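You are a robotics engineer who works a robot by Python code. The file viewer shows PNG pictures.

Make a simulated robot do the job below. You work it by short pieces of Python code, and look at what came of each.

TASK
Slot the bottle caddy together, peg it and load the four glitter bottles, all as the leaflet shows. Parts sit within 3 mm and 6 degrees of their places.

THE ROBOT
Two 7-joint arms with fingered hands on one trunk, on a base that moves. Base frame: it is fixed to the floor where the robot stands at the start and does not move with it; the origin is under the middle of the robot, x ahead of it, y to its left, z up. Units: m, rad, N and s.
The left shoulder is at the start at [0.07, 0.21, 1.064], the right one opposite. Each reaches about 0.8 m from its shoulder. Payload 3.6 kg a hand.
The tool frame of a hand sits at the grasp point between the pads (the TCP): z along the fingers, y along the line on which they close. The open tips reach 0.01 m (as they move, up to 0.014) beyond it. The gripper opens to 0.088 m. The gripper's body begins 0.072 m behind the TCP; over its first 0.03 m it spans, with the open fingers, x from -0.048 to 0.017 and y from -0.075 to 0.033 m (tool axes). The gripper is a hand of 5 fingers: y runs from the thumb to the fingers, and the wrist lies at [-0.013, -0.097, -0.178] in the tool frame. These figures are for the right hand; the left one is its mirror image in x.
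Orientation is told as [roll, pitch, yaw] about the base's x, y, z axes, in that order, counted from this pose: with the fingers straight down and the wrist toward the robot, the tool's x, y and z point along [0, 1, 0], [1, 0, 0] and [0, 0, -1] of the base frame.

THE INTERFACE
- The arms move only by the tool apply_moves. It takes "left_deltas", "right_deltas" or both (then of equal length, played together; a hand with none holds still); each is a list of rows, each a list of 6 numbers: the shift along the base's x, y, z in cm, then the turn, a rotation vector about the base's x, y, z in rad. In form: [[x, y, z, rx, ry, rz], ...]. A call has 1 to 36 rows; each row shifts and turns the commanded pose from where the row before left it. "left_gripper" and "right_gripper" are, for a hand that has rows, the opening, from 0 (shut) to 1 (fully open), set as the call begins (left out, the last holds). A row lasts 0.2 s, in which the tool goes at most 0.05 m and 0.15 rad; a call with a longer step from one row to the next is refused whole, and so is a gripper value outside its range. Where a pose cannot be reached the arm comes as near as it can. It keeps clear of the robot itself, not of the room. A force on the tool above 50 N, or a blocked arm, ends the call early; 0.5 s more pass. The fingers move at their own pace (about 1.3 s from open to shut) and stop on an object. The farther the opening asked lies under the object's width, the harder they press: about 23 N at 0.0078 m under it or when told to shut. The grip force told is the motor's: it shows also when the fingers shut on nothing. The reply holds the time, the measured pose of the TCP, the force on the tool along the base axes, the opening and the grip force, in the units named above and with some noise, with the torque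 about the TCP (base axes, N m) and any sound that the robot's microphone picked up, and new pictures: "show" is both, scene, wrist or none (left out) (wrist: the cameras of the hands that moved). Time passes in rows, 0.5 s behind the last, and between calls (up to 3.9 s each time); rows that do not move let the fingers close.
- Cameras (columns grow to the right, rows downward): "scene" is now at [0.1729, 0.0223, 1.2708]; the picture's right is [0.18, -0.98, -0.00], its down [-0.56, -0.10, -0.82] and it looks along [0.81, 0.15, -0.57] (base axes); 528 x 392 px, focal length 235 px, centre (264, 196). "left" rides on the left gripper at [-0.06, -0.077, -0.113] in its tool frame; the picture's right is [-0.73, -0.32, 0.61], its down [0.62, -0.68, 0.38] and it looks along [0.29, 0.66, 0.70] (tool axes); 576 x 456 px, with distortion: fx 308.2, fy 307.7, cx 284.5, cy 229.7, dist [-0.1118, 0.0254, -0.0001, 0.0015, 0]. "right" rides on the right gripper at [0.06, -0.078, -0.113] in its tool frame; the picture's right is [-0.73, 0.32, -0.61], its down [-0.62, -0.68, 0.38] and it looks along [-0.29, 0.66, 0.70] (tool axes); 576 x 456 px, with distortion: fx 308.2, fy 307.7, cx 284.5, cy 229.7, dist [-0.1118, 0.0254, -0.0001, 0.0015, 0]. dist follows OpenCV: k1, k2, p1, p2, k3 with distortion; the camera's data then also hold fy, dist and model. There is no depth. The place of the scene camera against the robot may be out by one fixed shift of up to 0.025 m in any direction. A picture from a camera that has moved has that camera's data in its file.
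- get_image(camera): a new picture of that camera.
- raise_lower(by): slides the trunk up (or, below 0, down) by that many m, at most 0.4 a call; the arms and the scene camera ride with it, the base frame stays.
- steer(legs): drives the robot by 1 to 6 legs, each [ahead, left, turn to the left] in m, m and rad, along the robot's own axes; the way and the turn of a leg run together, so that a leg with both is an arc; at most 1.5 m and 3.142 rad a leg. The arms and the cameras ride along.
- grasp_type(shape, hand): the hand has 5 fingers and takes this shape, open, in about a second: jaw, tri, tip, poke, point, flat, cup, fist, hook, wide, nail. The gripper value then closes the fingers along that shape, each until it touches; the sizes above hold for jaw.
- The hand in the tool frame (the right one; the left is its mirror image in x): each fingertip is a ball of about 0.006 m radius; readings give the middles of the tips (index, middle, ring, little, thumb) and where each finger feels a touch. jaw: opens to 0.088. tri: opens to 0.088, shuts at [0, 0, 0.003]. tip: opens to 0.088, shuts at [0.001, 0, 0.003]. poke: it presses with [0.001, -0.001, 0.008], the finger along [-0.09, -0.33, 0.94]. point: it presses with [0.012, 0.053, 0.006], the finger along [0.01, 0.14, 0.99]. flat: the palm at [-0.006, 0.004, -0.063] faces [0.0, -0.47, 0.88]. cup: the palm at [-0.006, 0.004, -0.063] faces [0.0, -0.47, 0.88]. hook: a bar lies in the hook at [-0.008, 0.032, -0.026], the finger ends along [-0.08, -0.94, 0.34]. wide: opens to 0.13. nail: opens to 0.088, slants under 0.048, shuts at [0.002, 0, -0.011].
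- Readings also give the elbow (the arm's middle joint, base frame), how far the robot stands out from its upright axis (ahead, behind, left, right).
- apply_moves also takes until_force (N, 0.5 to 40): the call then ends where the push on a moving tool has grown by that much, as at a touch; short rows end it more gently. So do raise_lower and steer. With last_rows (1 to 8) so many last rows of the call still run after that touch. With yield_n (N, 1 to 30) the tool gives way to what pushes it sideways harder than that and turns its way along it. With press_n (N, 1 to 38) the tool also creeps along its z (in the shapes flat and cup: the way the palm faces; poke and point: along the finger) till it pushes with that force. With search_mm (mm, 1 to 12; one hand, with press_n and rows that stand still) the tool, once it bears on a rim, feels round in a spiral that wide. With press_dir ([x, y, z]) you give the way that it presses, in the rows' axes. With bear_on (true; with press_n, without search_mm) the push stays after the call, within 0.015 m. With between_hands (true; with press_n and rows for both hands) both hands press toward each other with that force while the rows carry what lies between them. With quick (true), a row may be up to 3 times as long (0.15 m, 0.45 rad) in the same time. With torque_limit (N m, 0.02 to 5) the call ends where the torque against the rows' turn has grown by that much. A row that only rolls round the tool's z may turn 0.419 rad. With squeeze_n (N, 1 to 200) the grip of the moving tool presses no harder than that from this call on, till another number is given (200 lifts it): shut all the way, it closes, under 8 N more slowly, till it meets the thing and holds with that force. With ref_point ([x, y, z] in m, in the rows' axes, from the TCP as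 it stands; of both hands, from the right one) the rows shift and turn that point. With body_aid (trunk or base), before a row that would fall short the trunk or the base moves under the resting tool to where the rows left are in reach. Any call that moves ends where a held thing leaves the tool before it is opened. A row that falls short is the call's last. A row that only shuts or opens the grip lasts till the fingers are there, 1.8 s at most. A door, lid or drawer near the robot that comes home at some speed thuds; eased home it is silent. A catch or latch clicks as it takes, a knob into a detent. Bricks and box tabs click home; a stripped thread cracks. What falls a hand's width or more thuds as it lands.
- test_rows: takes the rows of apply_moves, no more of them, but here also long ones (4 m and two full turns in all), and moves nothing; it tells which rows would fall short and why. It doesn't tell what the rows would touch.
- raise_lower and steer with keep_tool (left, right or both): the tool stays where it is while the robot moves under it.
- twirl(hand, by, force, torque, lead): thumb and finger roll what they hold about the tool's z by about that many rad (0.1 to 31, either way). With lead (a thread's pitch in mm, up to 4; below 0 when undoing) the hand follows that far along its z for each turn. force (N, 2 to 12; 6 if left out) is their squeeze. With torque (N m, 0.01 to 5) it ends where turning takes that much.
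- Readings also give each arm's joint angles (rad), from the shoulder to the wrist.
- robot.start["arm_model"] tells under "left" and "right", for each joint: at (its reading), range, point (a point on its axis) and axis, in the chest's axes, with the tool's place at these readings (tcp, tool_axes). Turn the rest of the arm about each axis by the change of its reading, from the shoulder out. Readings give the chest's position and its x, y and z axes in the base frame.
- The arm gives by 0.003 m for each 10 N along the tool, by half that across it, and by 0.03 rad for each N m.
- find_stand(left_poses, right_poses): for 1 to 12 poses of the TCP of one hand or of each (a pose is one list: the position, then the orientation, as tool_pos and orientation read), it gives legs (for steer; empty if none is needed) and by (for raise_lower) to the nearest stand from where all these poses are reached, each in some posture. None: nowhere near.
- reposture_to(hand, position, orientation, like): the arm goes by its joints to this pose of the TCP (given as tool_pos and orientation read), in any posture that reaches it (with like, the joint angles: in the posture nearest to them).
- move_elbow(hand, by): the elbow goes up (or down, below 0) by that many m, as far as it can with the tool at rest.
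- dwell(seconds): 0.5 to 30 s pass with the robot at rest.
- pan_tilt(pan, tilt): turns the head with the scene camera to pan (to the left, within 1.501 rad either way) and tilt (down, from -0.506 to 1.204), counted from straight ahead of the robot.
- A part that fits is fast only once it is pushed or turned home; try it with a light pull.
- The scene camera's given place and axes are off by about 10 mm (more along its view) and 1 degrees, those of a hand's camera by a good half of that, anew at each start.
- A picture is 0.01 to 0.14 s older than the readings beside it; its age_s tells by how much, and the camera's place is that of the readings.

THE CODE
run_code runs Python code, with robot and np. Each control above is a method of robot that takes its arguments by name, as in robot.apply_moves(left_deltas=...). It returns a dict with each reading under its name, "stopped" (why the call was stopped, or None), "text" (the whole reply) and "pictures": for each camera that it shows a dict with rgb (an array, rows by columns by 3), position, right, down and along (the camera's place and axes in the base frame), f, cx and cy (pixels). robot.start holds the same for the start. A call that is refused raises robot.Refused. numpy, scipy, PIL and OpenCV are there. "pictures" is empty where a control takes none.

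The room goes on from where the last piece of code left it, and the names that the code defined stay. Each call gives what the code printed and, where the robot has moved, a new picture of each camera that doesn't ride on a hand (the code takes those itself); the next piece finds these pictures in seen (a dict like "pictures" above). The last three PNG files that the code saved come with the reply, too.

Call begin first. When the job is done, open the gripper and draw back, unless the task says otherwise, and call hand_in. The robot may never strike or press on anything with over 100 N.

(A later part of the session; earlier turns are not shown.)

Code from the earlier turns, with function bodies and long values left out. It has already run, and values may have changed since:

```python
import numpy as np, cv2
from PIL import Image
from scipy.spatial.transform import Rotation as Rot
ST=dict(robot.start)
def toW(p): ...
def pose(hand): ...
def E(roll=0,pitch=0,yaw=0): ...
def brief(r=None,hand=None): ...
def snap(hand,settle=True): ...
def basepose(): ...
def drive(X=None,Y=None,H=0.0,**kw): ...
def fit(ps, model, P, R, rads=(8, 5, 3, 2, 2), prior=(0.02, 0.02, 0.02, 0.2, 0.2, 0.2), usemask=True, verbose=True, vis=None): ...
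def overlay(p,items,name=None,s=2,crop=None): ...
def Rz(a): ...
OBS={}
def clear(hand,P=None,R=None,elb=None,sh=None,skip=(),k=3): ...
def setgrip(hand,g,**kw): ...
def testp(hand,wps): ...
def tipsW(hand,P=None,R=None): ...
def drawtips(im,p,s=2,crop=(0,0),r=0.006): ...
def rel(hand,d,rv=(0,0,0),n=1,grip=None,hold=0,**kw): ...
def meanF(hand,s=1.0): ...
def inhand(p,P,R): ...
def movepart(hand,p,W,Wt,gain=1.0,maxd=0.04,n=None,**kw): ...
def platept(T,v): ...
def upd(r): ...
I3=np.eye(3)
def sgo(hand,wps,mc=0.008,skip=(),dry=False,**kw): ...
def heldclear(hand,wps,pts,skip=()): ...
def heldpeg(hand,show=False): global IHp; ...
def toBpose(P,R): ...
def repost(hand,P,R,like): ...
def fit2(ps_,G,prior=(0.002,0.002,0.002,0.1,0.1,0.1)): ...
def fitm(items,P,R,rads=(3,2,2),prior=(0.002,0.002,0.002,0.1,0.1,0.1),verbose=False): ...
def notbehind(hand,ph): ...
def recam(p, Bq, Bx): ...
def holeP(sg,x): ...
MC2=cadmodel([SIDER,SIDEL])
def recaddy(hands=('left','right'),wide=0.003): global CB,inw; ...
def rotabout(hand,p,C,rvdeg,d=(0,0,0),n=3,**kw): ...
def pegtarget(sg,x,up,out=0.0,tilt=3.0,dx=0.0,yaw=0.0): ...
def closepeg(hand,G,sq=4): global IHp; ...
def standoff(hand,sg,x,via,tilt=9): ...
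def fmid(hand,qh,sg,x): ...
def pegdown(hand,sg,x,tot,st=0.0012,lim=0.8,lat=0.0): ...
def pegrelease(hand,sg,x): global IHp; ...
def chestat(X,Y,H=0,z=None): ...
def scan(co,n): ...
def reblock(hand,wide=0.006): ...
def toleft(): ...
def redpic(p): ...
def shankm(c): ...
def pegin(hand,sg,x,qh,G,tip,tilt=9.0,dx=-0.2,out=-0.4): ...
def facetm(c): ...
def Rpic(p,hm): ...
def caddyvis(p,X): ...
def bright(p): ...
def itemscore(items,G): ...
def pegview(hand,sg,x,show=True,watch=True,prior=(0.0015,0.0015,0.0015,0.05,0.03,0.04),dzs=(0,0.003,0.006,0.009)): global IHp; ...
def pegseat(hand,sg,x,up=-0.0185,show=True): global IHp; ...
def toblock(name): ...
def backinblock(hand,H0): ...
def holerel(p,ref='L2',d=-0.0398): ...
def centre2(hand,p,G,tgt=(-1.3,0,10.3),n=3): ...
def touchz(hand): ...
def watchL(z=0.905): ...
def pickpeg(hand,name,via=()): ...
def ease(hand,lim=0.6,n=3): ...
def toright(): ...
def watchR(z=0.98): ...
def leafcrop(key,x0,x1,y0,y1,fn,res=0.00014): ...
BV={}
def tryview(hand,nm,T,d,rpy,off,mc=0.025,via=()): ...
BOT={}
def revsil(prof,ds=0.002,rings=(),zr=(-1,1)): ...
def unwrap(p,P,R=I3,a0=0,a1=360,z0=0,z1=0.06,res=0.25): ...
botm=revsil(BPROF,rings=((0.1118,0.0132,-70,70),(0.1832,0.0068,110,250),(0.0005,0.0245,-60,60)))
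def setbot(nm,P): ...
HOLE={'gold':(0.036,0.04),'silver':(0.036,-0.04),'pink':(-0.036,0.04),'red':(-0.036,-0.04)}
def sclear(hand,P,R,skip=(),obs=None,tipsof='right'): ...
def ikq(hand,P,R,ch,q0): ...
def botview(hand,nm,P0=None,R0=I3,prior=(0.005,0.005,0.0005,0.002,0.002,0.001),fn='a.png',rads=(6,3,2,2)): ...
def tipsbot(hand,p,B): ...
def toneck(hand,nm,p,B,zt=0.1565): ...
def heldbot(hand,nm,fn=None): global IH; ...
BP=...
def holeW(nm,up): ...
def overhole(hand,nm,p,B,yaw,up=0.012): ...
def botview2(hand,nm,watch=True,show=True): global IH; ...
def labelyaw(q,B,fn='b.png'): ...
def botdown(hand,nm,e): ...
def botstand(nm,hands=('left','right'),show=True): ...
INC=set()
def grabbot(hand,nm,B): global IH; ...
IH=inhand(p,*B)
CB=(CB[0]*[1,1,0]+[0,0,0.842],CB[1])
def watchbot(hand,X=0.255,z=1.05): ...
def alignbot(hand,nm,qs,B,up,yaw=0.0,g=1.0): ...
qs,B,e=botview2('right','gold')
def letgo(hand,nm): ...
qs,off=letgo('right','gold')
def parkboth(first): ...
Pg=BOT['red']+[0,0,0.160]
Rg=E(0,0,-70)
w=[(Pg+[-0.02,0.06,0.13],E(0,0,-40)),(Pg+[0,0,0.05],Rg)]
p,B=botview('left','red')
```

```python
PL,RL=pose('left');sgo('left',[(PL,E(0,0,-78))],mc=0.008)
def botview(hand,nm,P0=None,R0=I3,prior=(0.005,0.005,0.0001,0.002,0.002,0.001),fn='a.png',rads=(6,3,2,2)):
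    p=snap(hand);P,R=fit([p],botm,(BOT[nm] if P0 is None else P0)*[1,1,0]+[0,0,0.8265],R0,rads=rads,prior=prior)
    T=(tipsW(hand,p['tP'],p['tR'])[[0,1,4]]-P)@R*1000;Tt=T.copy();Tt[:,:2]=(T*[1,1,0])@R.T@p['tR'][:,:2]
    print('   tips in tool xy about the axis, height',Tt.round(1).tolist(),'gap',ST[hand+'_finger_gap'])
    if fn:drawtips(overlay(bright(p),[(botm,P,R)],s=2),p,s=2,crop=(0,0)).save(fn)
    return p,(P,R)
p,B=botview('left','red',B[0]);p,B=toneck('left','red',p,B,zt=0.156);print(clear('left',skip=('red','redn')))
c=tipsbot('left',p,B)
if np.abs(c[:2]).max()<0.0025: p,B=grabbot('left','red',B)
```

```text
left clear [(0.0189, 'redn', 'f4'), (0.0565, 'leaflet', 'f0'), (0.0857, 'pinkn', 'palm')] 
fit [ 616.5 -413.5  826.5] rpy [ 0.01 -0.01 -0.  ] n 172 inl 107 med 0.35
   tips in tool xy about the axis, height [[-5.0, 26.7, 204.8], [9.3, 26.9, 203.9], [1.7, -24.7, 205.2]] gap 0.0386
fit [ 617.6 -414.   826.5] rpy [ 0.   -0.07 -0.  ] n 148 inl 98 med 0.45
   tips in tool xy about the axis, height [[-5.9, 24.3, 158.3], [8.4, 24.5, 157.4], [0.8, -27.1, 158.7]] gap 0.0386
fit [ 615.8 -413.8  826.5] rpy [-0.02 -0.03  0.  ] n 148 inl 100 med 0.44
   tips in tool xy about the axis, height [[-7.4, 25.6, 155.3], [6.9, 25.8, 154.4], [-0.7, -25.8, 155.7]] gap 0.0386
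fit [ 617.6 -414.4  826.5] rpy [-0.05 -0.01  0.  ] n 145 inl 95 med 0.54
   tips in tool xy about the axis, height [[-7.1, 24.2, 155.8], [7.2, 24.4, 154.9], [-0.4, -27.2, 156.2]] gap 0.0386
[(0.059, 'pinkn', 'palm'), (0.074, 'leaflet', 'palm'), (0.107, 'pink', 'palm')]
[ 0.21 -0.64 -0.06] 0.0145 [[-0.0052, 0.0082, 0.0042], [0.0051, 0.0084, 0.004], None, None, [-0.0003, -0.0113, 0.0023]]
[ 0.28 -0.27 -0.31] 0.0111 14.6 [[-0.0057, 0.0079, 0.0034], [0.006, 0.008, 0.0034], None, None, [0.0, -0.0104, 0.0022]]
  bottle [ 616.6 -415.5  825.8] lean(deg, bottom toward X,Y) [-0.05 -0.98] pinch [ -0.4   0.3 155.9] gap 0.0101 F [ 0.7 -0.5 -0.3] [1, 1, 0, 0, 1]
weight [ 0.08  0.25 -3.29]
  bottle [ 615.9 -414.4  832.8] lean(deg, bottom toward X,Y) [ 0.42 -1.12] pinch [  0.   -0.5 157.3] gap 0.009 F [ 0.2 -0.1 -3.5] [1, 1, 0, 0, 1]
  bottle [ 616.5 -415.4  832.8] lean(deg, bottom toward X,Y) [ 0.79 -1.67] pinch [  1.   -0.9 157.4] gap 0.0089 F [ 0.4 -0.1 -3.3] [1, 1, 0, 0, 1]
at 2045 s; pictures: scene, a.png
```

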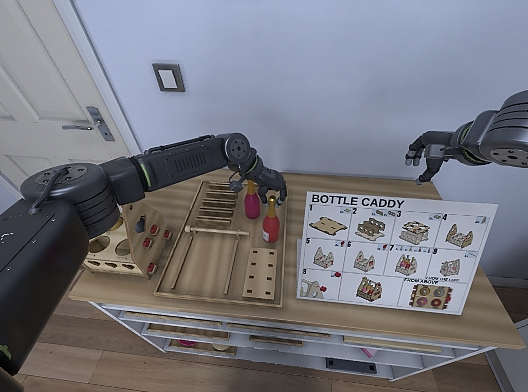

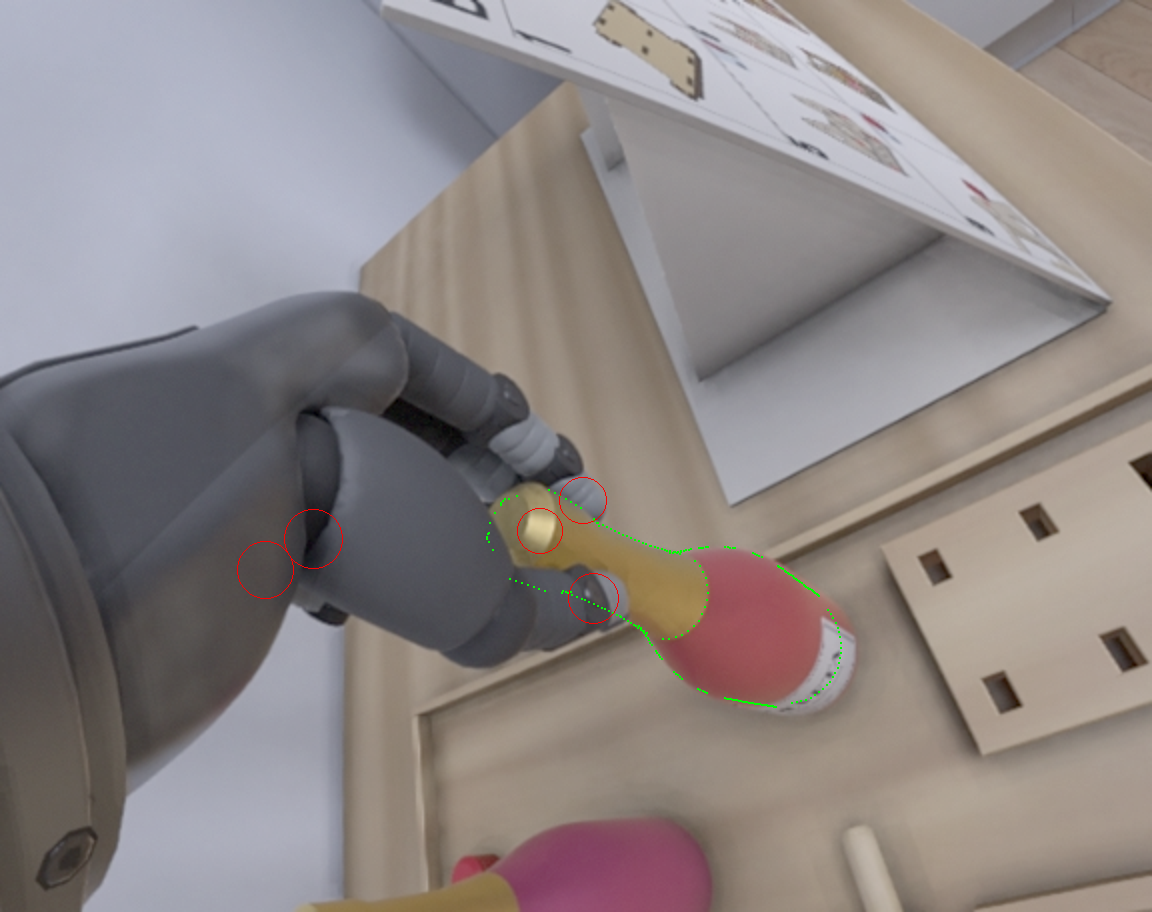

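```python
def nominal(hand,lean=(0,0)):
    global IH
    p=snap(hand);T=tipsW(hand,p['tP'],p['tR'])[[0,1,4]];c=(T[0]+T[1])/4+T[2]/2+0.0008*p['tR'][:,1]
    IH=inhand(p,c-[0,0,0.1565],I3)
nominal('left');del OBS['red'],OBS['redn']
PL,RL=pose('left');b=basepose()
w=[(PL+[0,0,0.115],RL),(np.array([0.575,-0.33,1.112]),E(0,0,-40)),(np.array([0.555,b[1]+0.155,1.112]),E(0,0,0))]
print(heldclear('left',w,BP));sgo('left',w,step=0.02,rstep=0.08);p,B=heldbot('left','red','a.png')
drive(-0.155,None);print(pose('left')[0]);drive(-0.155,-0.18);p,B=heldbot('left','red');brief()
ps_=recaddy(hands=('left',),wide=0.005);overlay(bright(ps_[0]),[(MC2,*CB),(botm,*B)],'b.png',2)
```

```text
[(0.0167, 'rimR'), (0.0228, 'table'), (0.0245, 'pegs')]
left clear [(0.0606, 'leaflet', 'f0'), (0.0654, 'pinkn', 'palm'), (0.1071, 'pink', 'f4')] 
  bottle [ 554.6 -309.7  950.9] lean(deg, bottom toward X,Y) [-0.08 -1.34] pinch [  0.1   1.1 156.2] gap 0.0106 F [-0.2 -0.2 -3.9] [1, 1, 0, 0, 1]
base [-0.1545 -0.4521  0.0038] None
[ 0.378  -0.3069  1.1115]
base [-0.1511 -0.1885 -0.0062] None
  bottle [380.7 -48.5 950.5] lean(deg, bottom toward X,Y) [ 0.45 -1.88] pinch [ -0.1   0.3 157.4] gap 0.0111 F [-0.5 -0.5 -3.5] [1, 1, 0, 0, 1]
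left p [ 0.3798 -0.0429  1.1103] rpy [-0.2 -0.1 -0.3] F [ 0.   0.5 -3.9] T [-0.03 -0.03  0.01] gap 0.0111 gf 16.3
right p [ 0.3986 -0.4408  1.1684] rpy [ 0.2 -8.  -0. ] F [ 0.   0.2 -0.5] T [-0.01 -0.    0.01] gap 0.0372 gf 0.0
track2 [516.3  14.8 841.8] rpy [ 0.04 -0.    0.26] [[396.0, 867.0]]
at 2058 s; pictures: scene, a.png, b.png
```

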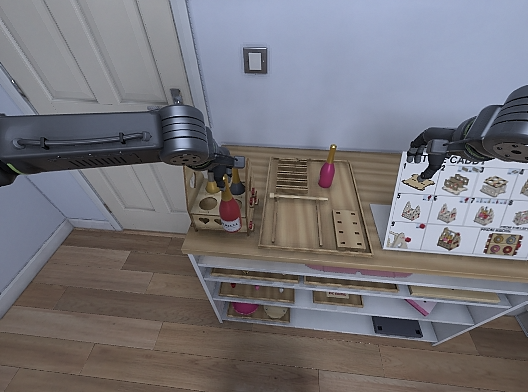

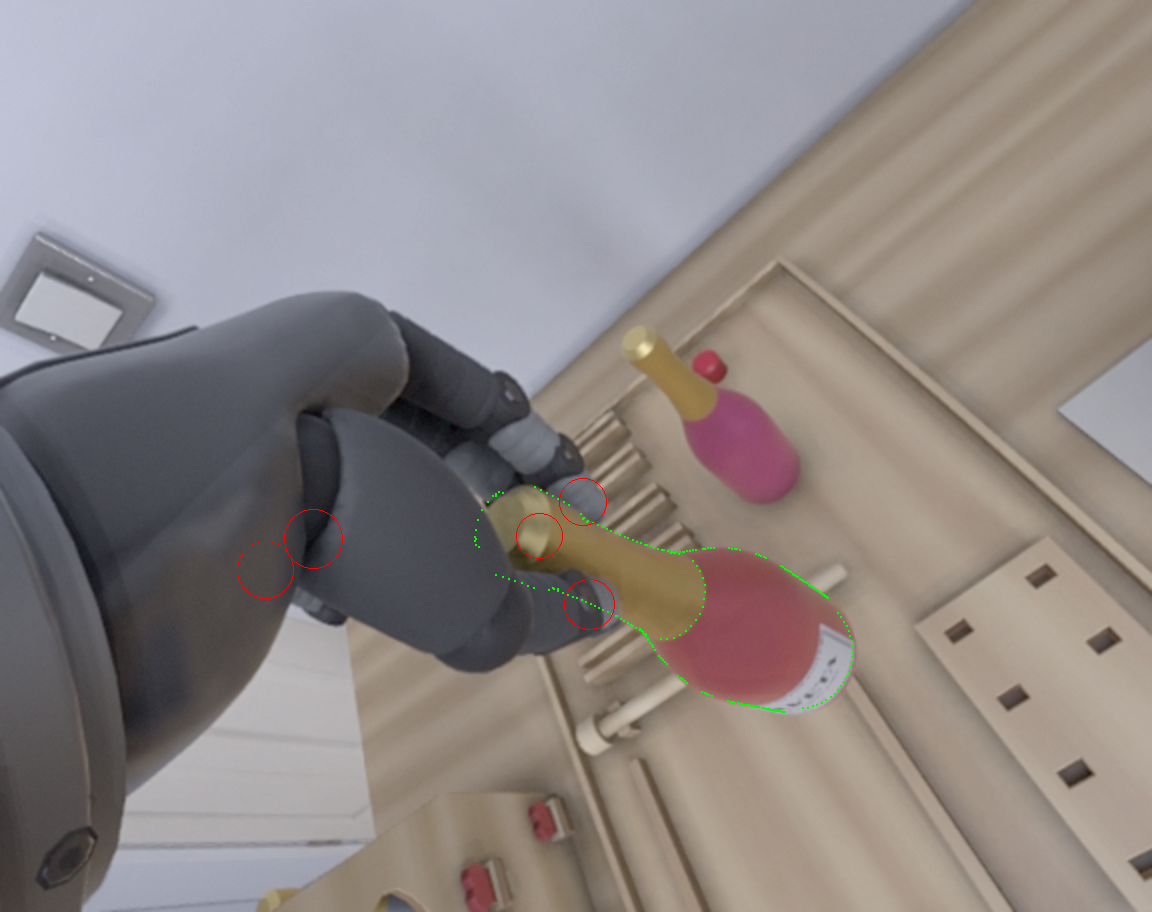

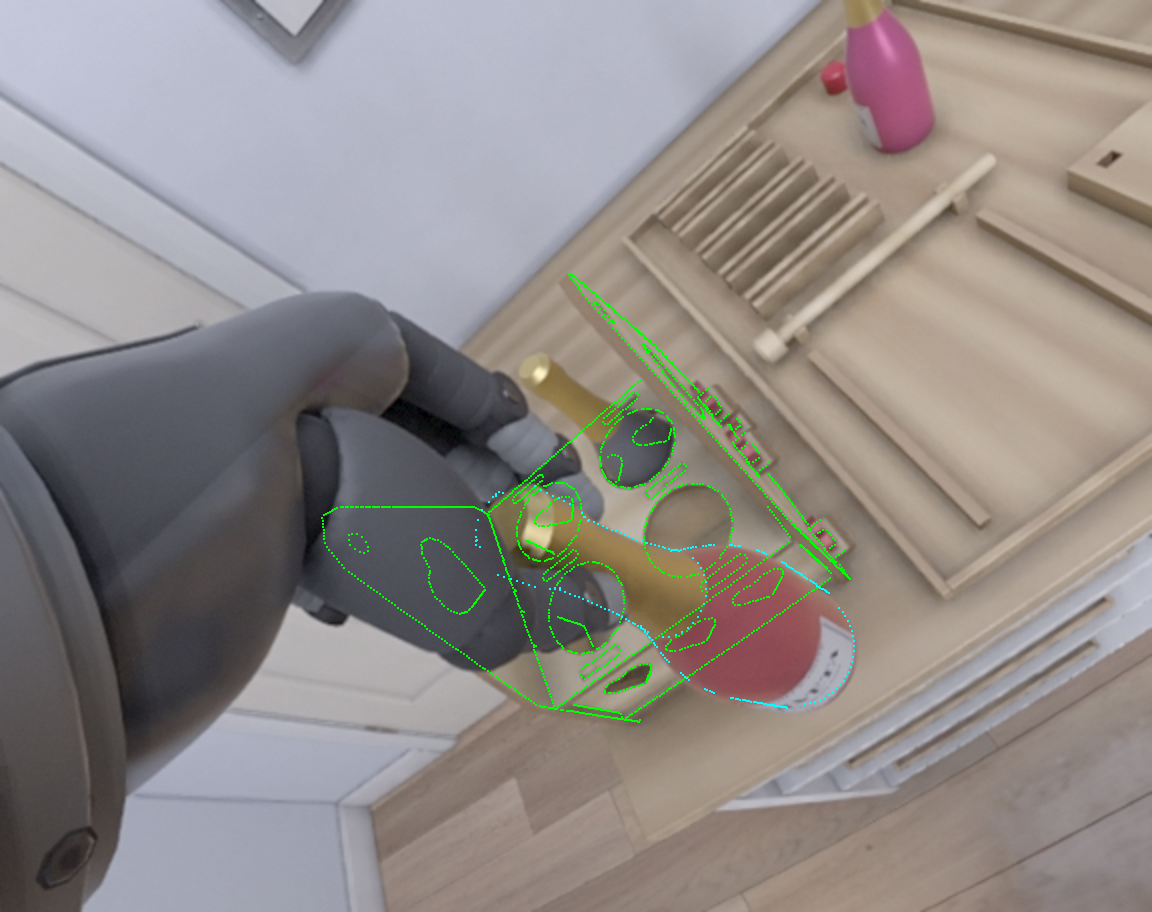

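```python
p,B=overhole('left','red',p,B,0.3)
watchbot('right',X=0.19,z=1.04);qs,B,e=botview2('left','red');labelyaw(qs[1],B)
```

```text
[(0.0128, 'cs-1_0'), (0.0137, 'cs-1_1'), (0.0146, 'cs-1_2')]
left clear [(0.0391, 'cs-1_3', 'f0'), (0.0687, 'cs-1_2', 'f0'), (0.0804, 'silvern', 'f1')] 
  bottle [475.5 -30.3 941.3] lean(deg, bottom toward X,Y) [-0.47 -1.35] pinch [  0.2   1.1 156.8] gap 0.0111 F [-0.1  0.1 -3.2] [1, 1, 0, 0, 1]
[ 0.3094 -0.0795  0.9833] 0.11390865940880524 0.05763272100518409
right clear [(0.1043, 'cs-1_0', 'f1'), (0.1067, 'cs-1_1', 'f1'), (0.1182, 'caddy', 'f1')] 
  caddy seen [0.  0.4 1.2] [0.7 1.5 0.1] 0.63 0.35
  1 cam: bottom-hole [-4.8 -4.5 23.4] neck-hole [-3.3 -0.5] F [ 0.3 -0.1 -3.7]
  2 cam: bottom-hole [-4.9 -4.6 23.5] neck-hole [-3.7 -1. ] F [ 0.3 -0.1 -3.7]
at 2067 s; pictures: scene, a.png, b.png
```

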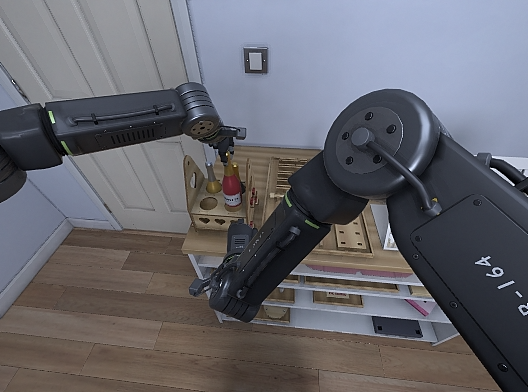

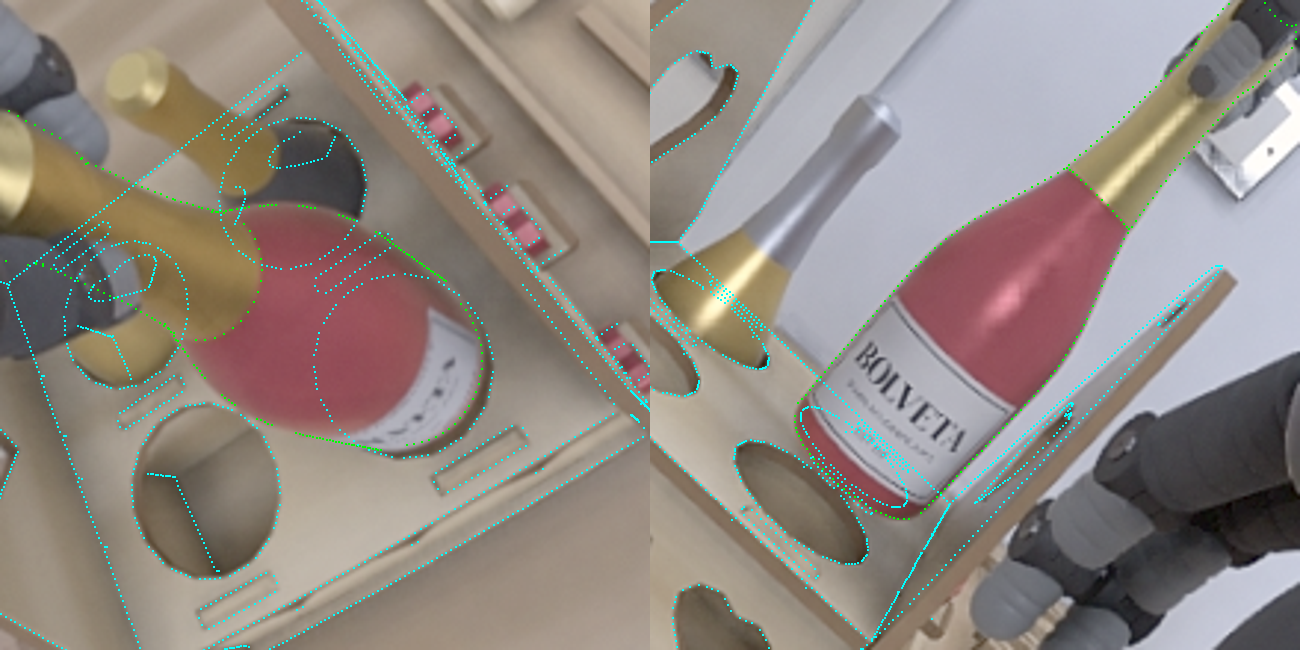

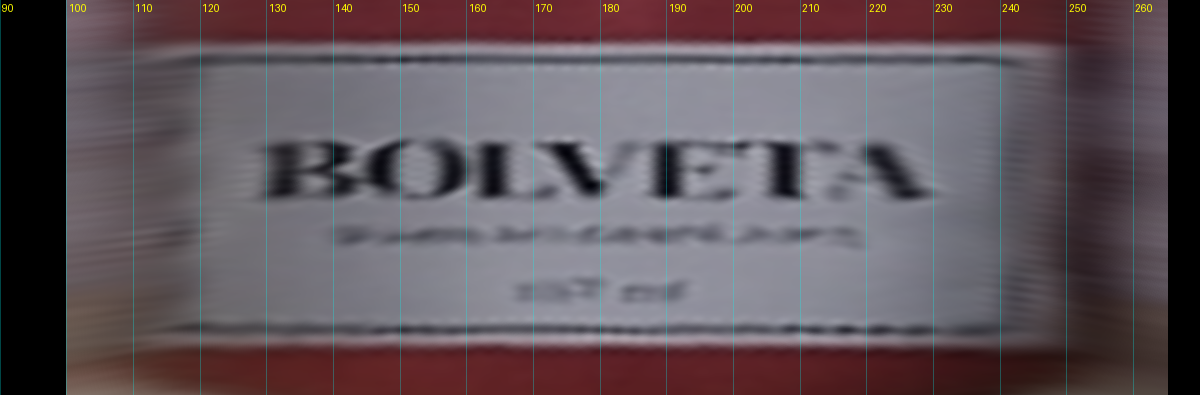

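```python
def startin(hand,nm,qs,B,yaw=0):
    alignbot(hand,nm,qs,B,0.005,yaw=yaw,g=0.8)
    for i in range(4):
        qs,B,e1=botview2(hand,nm,show=False);qs,B,e2=botview2(hand,nm,show=False);e=(e1+e2)/2
        if np.abs(e[:2]).max()<1.5:break
        rel(hand,np.array([-e[0],-e[1],0])*0.0009,n=3,hold=1)
    r=rel(hand,np.array([-e[0]*0.0004,-e[1]*0.0004,-0.020]),n=8,until_force=2.2)
    return botview2(hand,nm)
qs,B,e=startin('left','red',qs,B,yaw=0.8)
```

```text
caddy seen [-0.9  0.7  0.9] [0.7 1.5 0.2] 0.5 0.35
  1 cam: bottom-hole [-1.1 -3.6  6.1] neck-hole [-0.1 -1.2] F [-0.2 -0.1 -3.2]
  2 cam: bottom-hole [-1.1 -3.6  5.3] neck-hole [-0.6 -1.7] F [-0.2 -0.1 -3.2]
  caddy seen [-0.8  0.6  1. ] [0.6 1.6 0.1] 0.47 0.36
  1 cam: bottom-hole [-1.7 -2.   4.3] neck-hole [ 1.  -1.8] F [ 0.2 -0.4 -3.3]
  2 cam: bottom-hole [-3.1 -4.2  5.2] neck-hole [-0.1 -2.2] F [ 0.2 -0.4 -3.3]
  caddy seen [0.1 1.  1.4] [0.7 1.5 0.1] 0.56 0.34
  1 cam: bottom-hole [-0.5 -1.   5.9] neck-hole [1.8 0.9] F [ 0.   0.4 -3.4]
  2 cam: bottom-hole [-0.4 -0.9  4.5] neck-hole [1.6 0.5] F [ 0.   0.4 -3.4]
  caddy seen [0.1 1.  1.4] [0.7 1.5 0.1] 0.55 0.34
  1 cam: bottom-hole [-1.1 -0.3  5.6] neck-hole [2.1 1.2] F [ 0.1  0.  -3.4]
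  2 cam: bottom-hole [-1.1 -0.2  4.5] neck-hole [1.6 0.7] F [ 0.1  0.  -3.4]
  caddy seen [-0.1  1.8  0.4] [0.7 1.5 0.1] 0.61 0.34
  1 cam: bottom-hole [  5.4   5.3 -16.3] neck-hole [2.2 1.6] F [-0.   0.2 -3.4]
  2 cam: bottom-hole [ -0.5   1.1 -15.3] neck-hole [2.3 1.8] F [-0.   0.2 -3.4]
at 2075 s; pictures: scene, a.png
```

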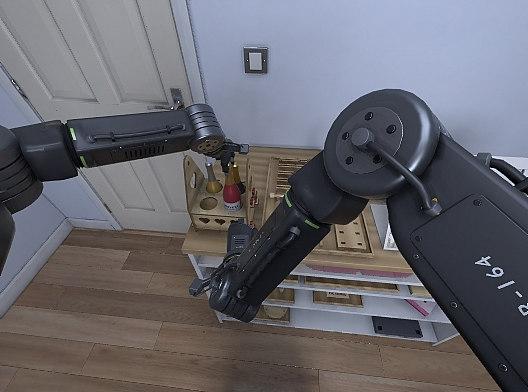

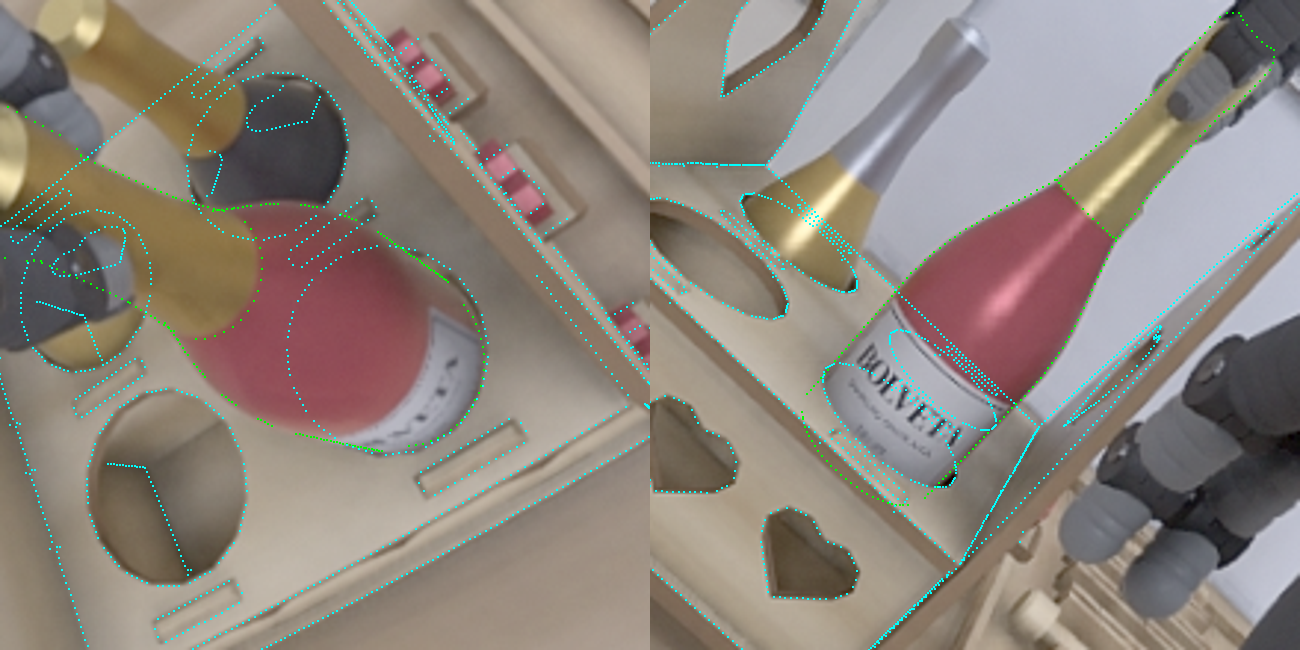

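```python
alignbot('left','red',qs,B,-0.026,yaw=0,g=0.7);qs,B,e=botview2('left','red',show=False)
botdown('left','red',e);qs,B,e=botview2('left','red')
if e[2]<-72 and toW(ST['left_mean force'])[2]>-1.5: qs,off=letgo('left','red')
```

```text
caddy seen [-0.4 -0.3  1.4] [0.6 1.5 0.2] 0.34 0.33
  1 cam: bottom-hole [  1.8   1.8 -27.1] neck-hole [ 2.3 -0.8] F [ 0.4 -0.5 -3.5]
  2 cam: bottom-hole [ -0.7  -1.3 -25.7] neck-hole [ 1.2 -1.1] F [ 0.4 -0.5 -3.5]
[(0.0201, 'cs-1_3', 'palm'), (0.0233, 'cs-1_2', 'f0'), (0.029, 'silvern', 'f0')] 0.05789549068413362
[ 0.2  0.3 -3.3]
    1 [-0.3  0.1 -3.4]
    2 [-0.2 -0.  -3.4]
    3 [ 0.   0.1 -2. ]
    4 [-0.1 -0.3  0.3]
  caddy seen [0.6 0.8 0.2] [0.7 1.4 0. ] 0.34 0.35
  1 cam: bottom-hole [  3.2   0.9 -72.5] neck-hole [-1.  -0.8] F [-0.2 -0.6 -0. ]
  2 cam: bottom-hole [  3.3   0.1 -72.9] neck-hole [-0.8 -0.6] F [-0.2 -0.6 -0. ]
[ 0.3  0.1 -0.2] None
left clear [(0.0222, 'redn', 'f0'), (0.0292, 'cs-1_3', 'f0'), (0.0373, 'silvern', 'f0')] 
  caddy left [0.3 1.4 0.1] 0.4
  caddy right [0.6 1.4 0.1] 0.38
fit [480.7 -26.3 844.2] rpy [ 0.01 -0.    0.  ] n 209 inl 156 med 0.24
  off [ 0.2 -1.   2.3]
at 2093 s; pictures: scene, a.png
```

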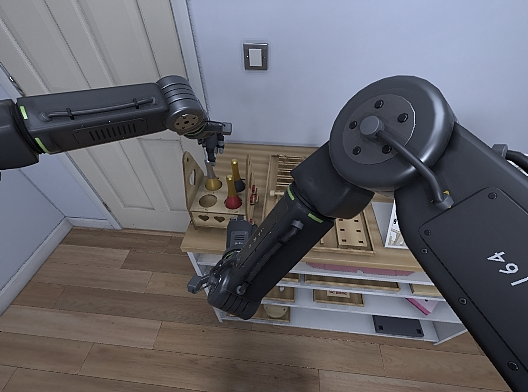

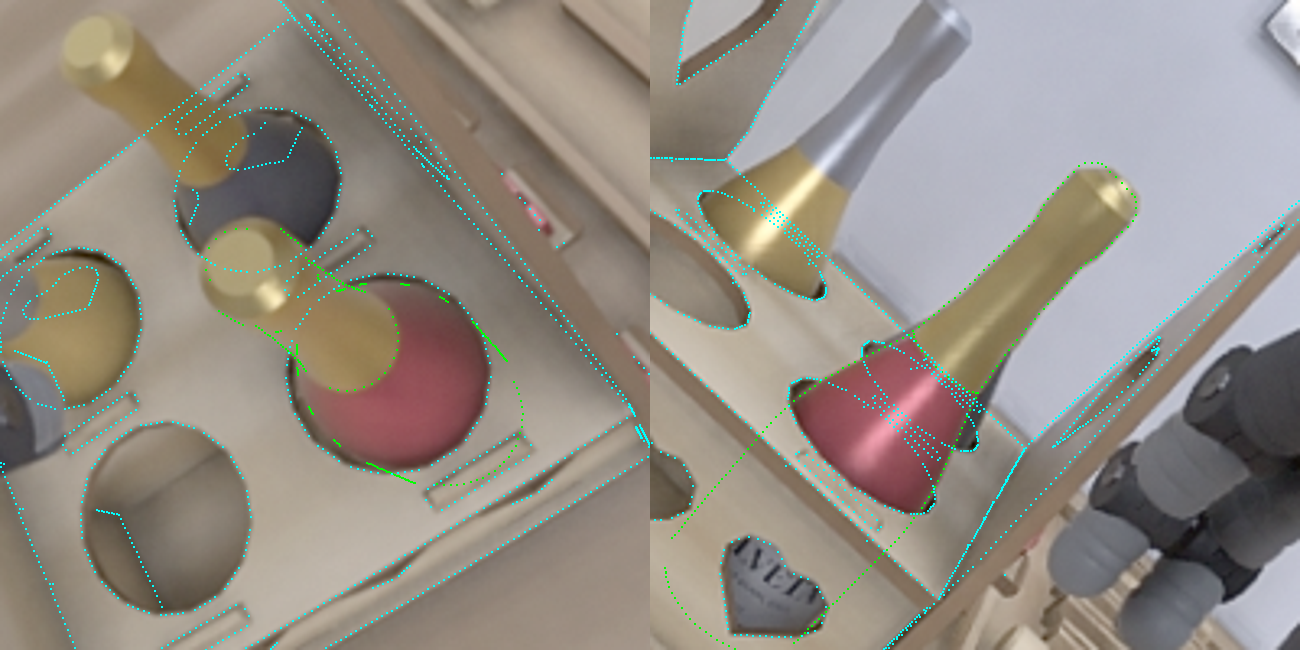

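```python
parkboth('left');drive(0.04,-0.10);print(clear('left'),clear('right'))
Pg=BOT['pink']+[0,0,0.160];Rg=E(0,0,-60)
w=[(Pg+[-0.05,0.0,0.13],E(0,0,-30)),(Pg+[0,0,0.05],Rg)];print(testp('right',w+[(Pg,Rg),(Pg+[0,0,0.01],E(0,0,25))]))
if sgo('right',w,mc=0.01,dry=True):
    sgo('right',w,mc=0.01,grip=0.45);print(ST['right_joint angles'],clear('right'))
    p,B=botview('right','pink')
```

```text
left clear [(0.0661, 'cs-1_3', 'f0'), (0.0723, 'redn', 'f0'), (0.0858, 'silvern', 'f0')] 
right clear [(0.105, 'cs-1_0', 'f1'), (0.1053, 'cs-1_1', 'f1'), (0.1197, 'caddy', 'f1')] 
[1.843, 1.124, -1.74, 2.04, 1.044, -1.134, 1.058] [2.119, 1.07, -2.147, 2.051, 1.025, -0.958, 1.192]
base [ 0.0416 -0.0988 -0.0042] None
[(0.133, 'cs1_3', 'palm'), (0.167, 'cs1_2', 'palm'), (0.187, 'goldn', 'palm')] [(0.142, 'leaflet', 'palm'), (0.191, 'pinkn', 'palm'), (0.258, 'cs-1_3', 'cam')]
(15, 'every row is in reach')
right clear [(0.0182, 'pinkn', 'f4'), (0.1096, 'pink', 'f4'), (0.1415, 'leaflet', 'palm')] 
right clear [(0.0182, 'pinkn', 'f4'), (0.1096, 'pink', 'f4'), (0.1415, 'leaflet', 'palm')] 
[1.689, 0.367, -2.1, 1.084, 1.248, -1.328, 1.868] [(0.048, 'pinkn', 'palm'), (0.142, 'pink', 'palm'), (0.158, 'leaflet', 'palm')]
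fit [ 707.5 -337.5  826.5] rpy [ 0.02 -0.18 -0.  ] n 199 inl 136 med 0.42
   tips in tool xy about the axis, height [[10.4, 26.8, 207.0], [-5.7, 27.3, 206.1], [2.0, -24.0, 206.4]] gap 0.0389
at 2107 s; pictures: scene, a.png
```

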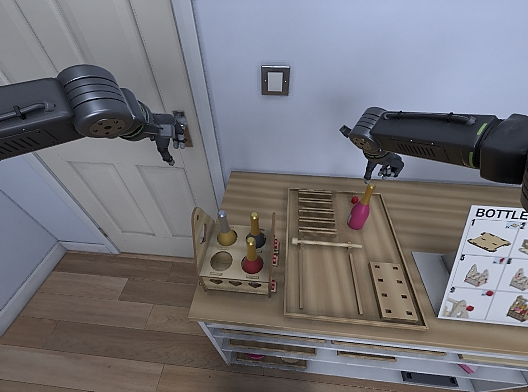

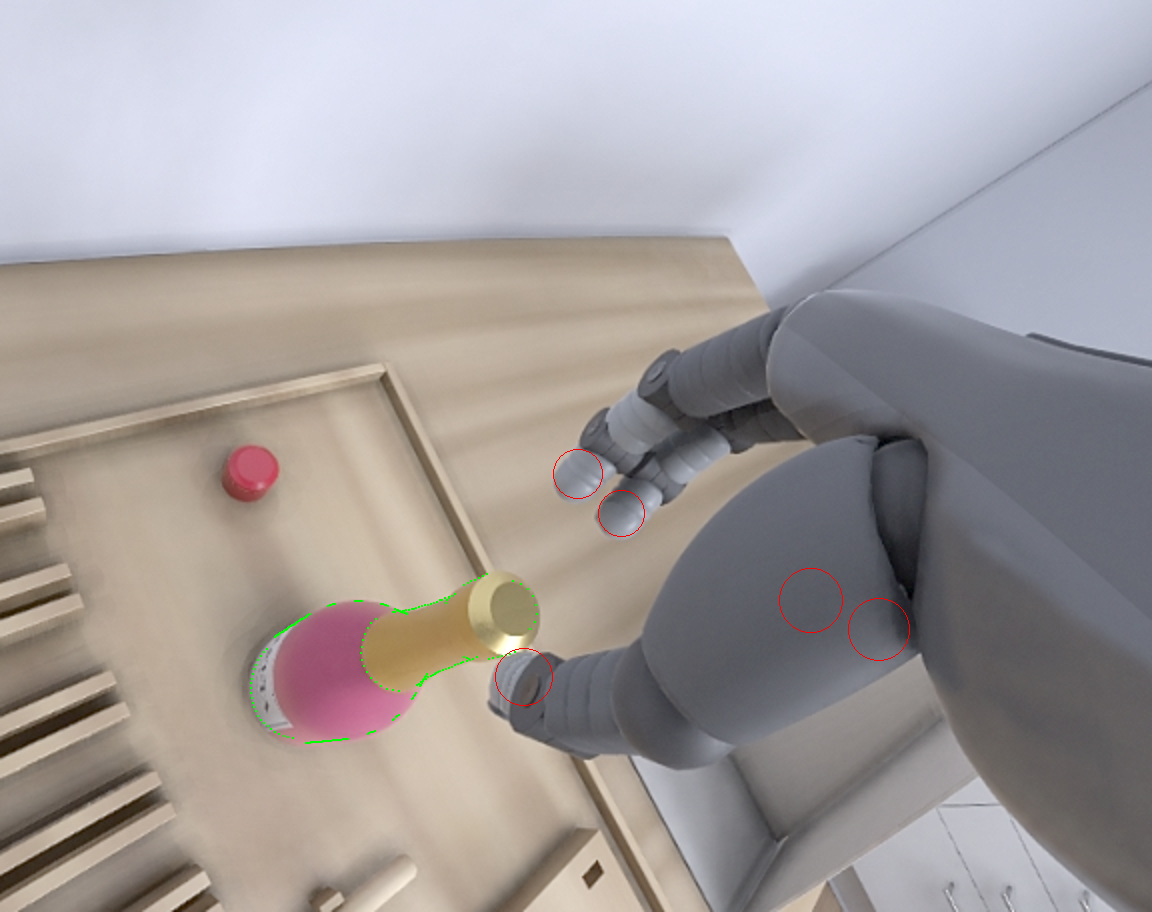

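```python
BV['cap3']=p
p,B=toneck('right','pink',p,B,zt=0.156);c=tipsbot('right',p,B)
if np.abs(c[:2]).max()<0.0025:
    p,B=grabbot('right','pink',B)
    PR,RR=pose('right');sgo('right',[(PR,E(0,0,-20)),(PR,E(0,0,25))],skip=('pink','pinkn'),rstep=0.07);p,B=heldbot('right','pink','b.png')
```

```text
fit [ 707.3 -337.5  826.5] rpy [-0.07 -0.13  0.  ] n 168 inl 119 med 0.45
   tips in tool xy about the axis, height [[7.2, 25.0, 156.4], [-8.9, 25.5, 155.5], [-1.2, -25.8, 155.8]] gap 0.0389
fit [ 707.1 -336.5  826.5] rpy [-0.05 -0.15  0.  ] n 168 inl 105 med 0.46
   tips in tool xy about the axis, height [[7.9, 24.1, 156.0], [-8.2, 24.6, 155.1], [-0.5, -26.7, 155.4]] gap 0.0389
[ 0.17 -0.86  0.19] 0.0163 [[0.0054, 0.0105, 0.0032], [-0.0049, 0.0083, 0.0027], None, None, [0.0004, -0.0106, 0.0019]]
[ 0.22 -0.66  0.  ] 0.0133 10.7 [[0.0058, 0.0106, 0.0044], [-0.0038, 0.0089, 0.0028], None, None, [0.0005, -0.0109, 0.0021]]
  bottle [ 707.2 -336.8  826.6] lean(deg, bottom toward X,Y) [ 0.45 -0.62] pinch [ -0.7  -0.1 155.3] gap 0.0133 F [ 0.1 -0.6 -0. ] [1, 1, 0, 0, 1]
weight [-0.29 -0.33 -3.79]
  bottle [ 705.1 -335.6  835.5] lean(deg, bottom toward X,Y) [-0.1   0.02] pinch [  0.   -0.2 155.7] gap 0.0132 F [-0.1  0.2 -3.6] [1, 1, 0, 0, 1]
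  bottle [ 705.4 -336.2  835.6] lean(deg, bottom toward X,Y) [ 0.07 -0.16] pinch [ -0.3  -0.3 155.1] gap 0.0128 F [ 0.2  0.1 -3.2] [1, 1, 0, 0, 1]
right clear [(0.0976, 'leaflet', 'wrist'), (0.1552, 'rod', 'f4'), (0.1633, 'table', 'f1')] 
  bottle [ 703.1 -337.4  838.2] lean(deg, bottom toward X,Y) [-0.29 -0.58] pinch [ -1.   -0.9 154.6] gap 0.0118 F [ 0.3  0.2 -3.5] [1, 1, 0, 0, 1]
at 2131 s; pictures: scene, a.png, b.png
```

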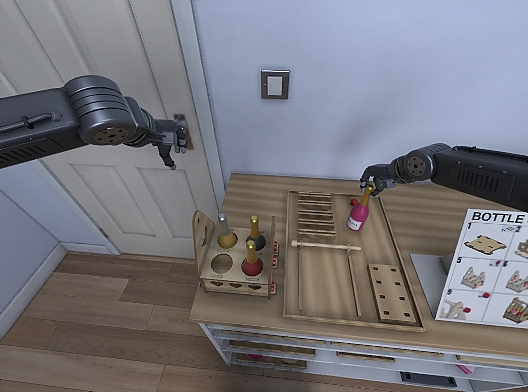

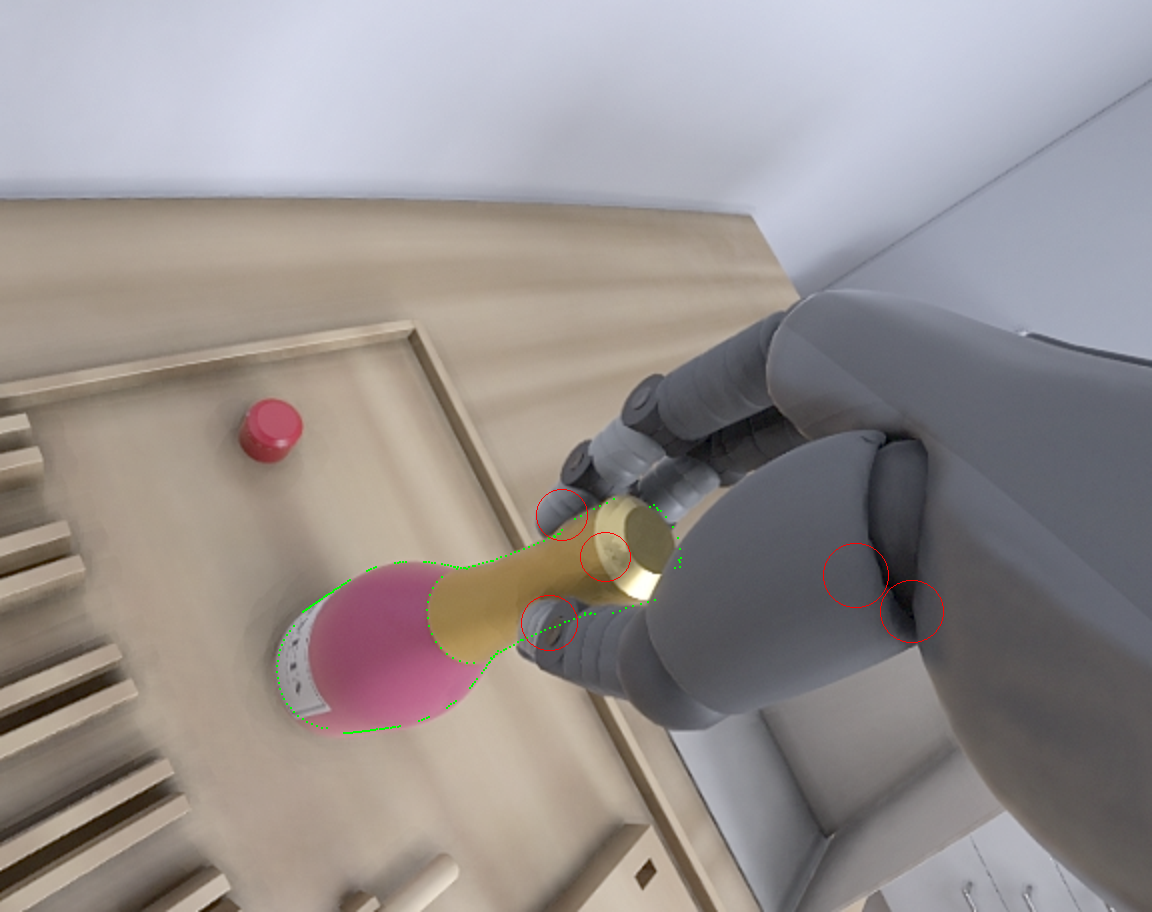

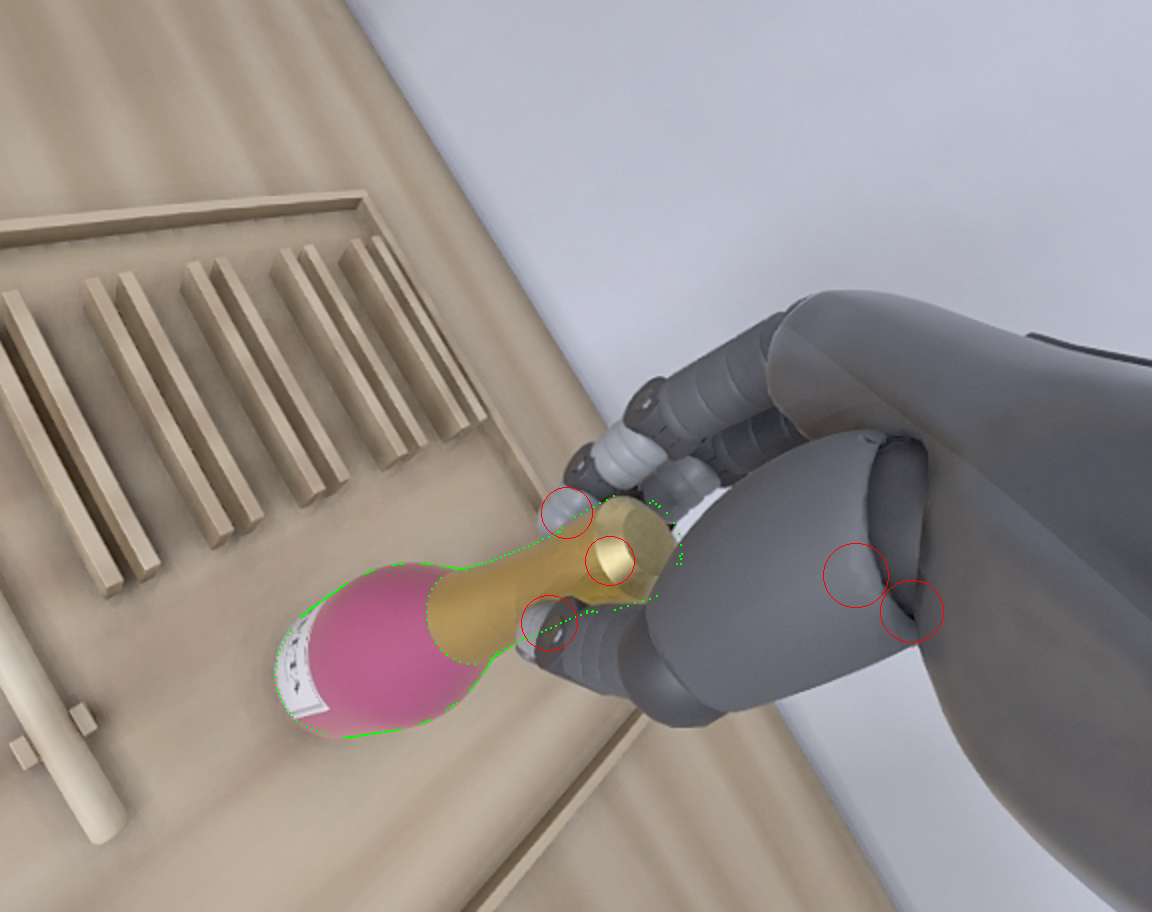

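```python
r=rel('right',np.array([0,0,-0.006]),n=4,until_force=2.5)
for i in range(10):
    rel('right',np.array([0,0,-0.001]),n=1,hold=1);F=meanF('right',0.5);print('   ',i+1,F.round(1))
    if F[2]>-0.8:break
assert F[2]>-0.8
setgrip('right',0.45);upd(robot.dwell(seconds=1.0));print(ST.get('right_touch'))
p,B=botview('right','pink',B[0],fn=None);setbot('pink',B[0])
r=rel('right',np.array([0,0,0.05]),n=8,until_force=3);assert not r['stopped']
sgo('right',[(B[0]+[0,0,0.21],E(0,0,-15)),(B[0]+[0,0,0.21],E(0,0,-54))],mc=0.008)
p,B=botview('right','pink',B[0]);Image.fromarray(unwrap(p,B[0],I3,a0=0,a1=240,z0=0.003,z1=0.058,res=0.2)).save('b.png')
```

```text
1 [ 0.1  0.  -3.5]
    2 [-0.   0.2 -3.5]
    3 [-0.1  0.3 -1. ]
    4 [-0.9 -0.3  1.1]
None
fit [ 702.3 -335.9  826.5] rpy [0.01 0.01 0.  ] n 155 inl 87 med 0.54
   tips in tool xy about the axis, height [[4.6, 27.9, 155.0], [-9.9, 28.3, 156.1], [-2.2, -23.9, 156.3]] gap 0.0393
right clear [(0.0156, 'pinkn', 'f4'), (0.1059, 'pink', 'f0'), (0.1262, 'leaflet', 'body')] 
fit [ 703.2 -335.   826.5] rpy [-0.   -0.08  0.  ] n 219 inl 158 med 0.32
   tips in tool xy about the axis, height [[6.3, 26.9, 206.2], [-8.2, 27.3, 207.3], [-0.5, -24.9, 207.6]] gap 0.0393
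at 2148 s; pictures: scene, a.png, b.png
```

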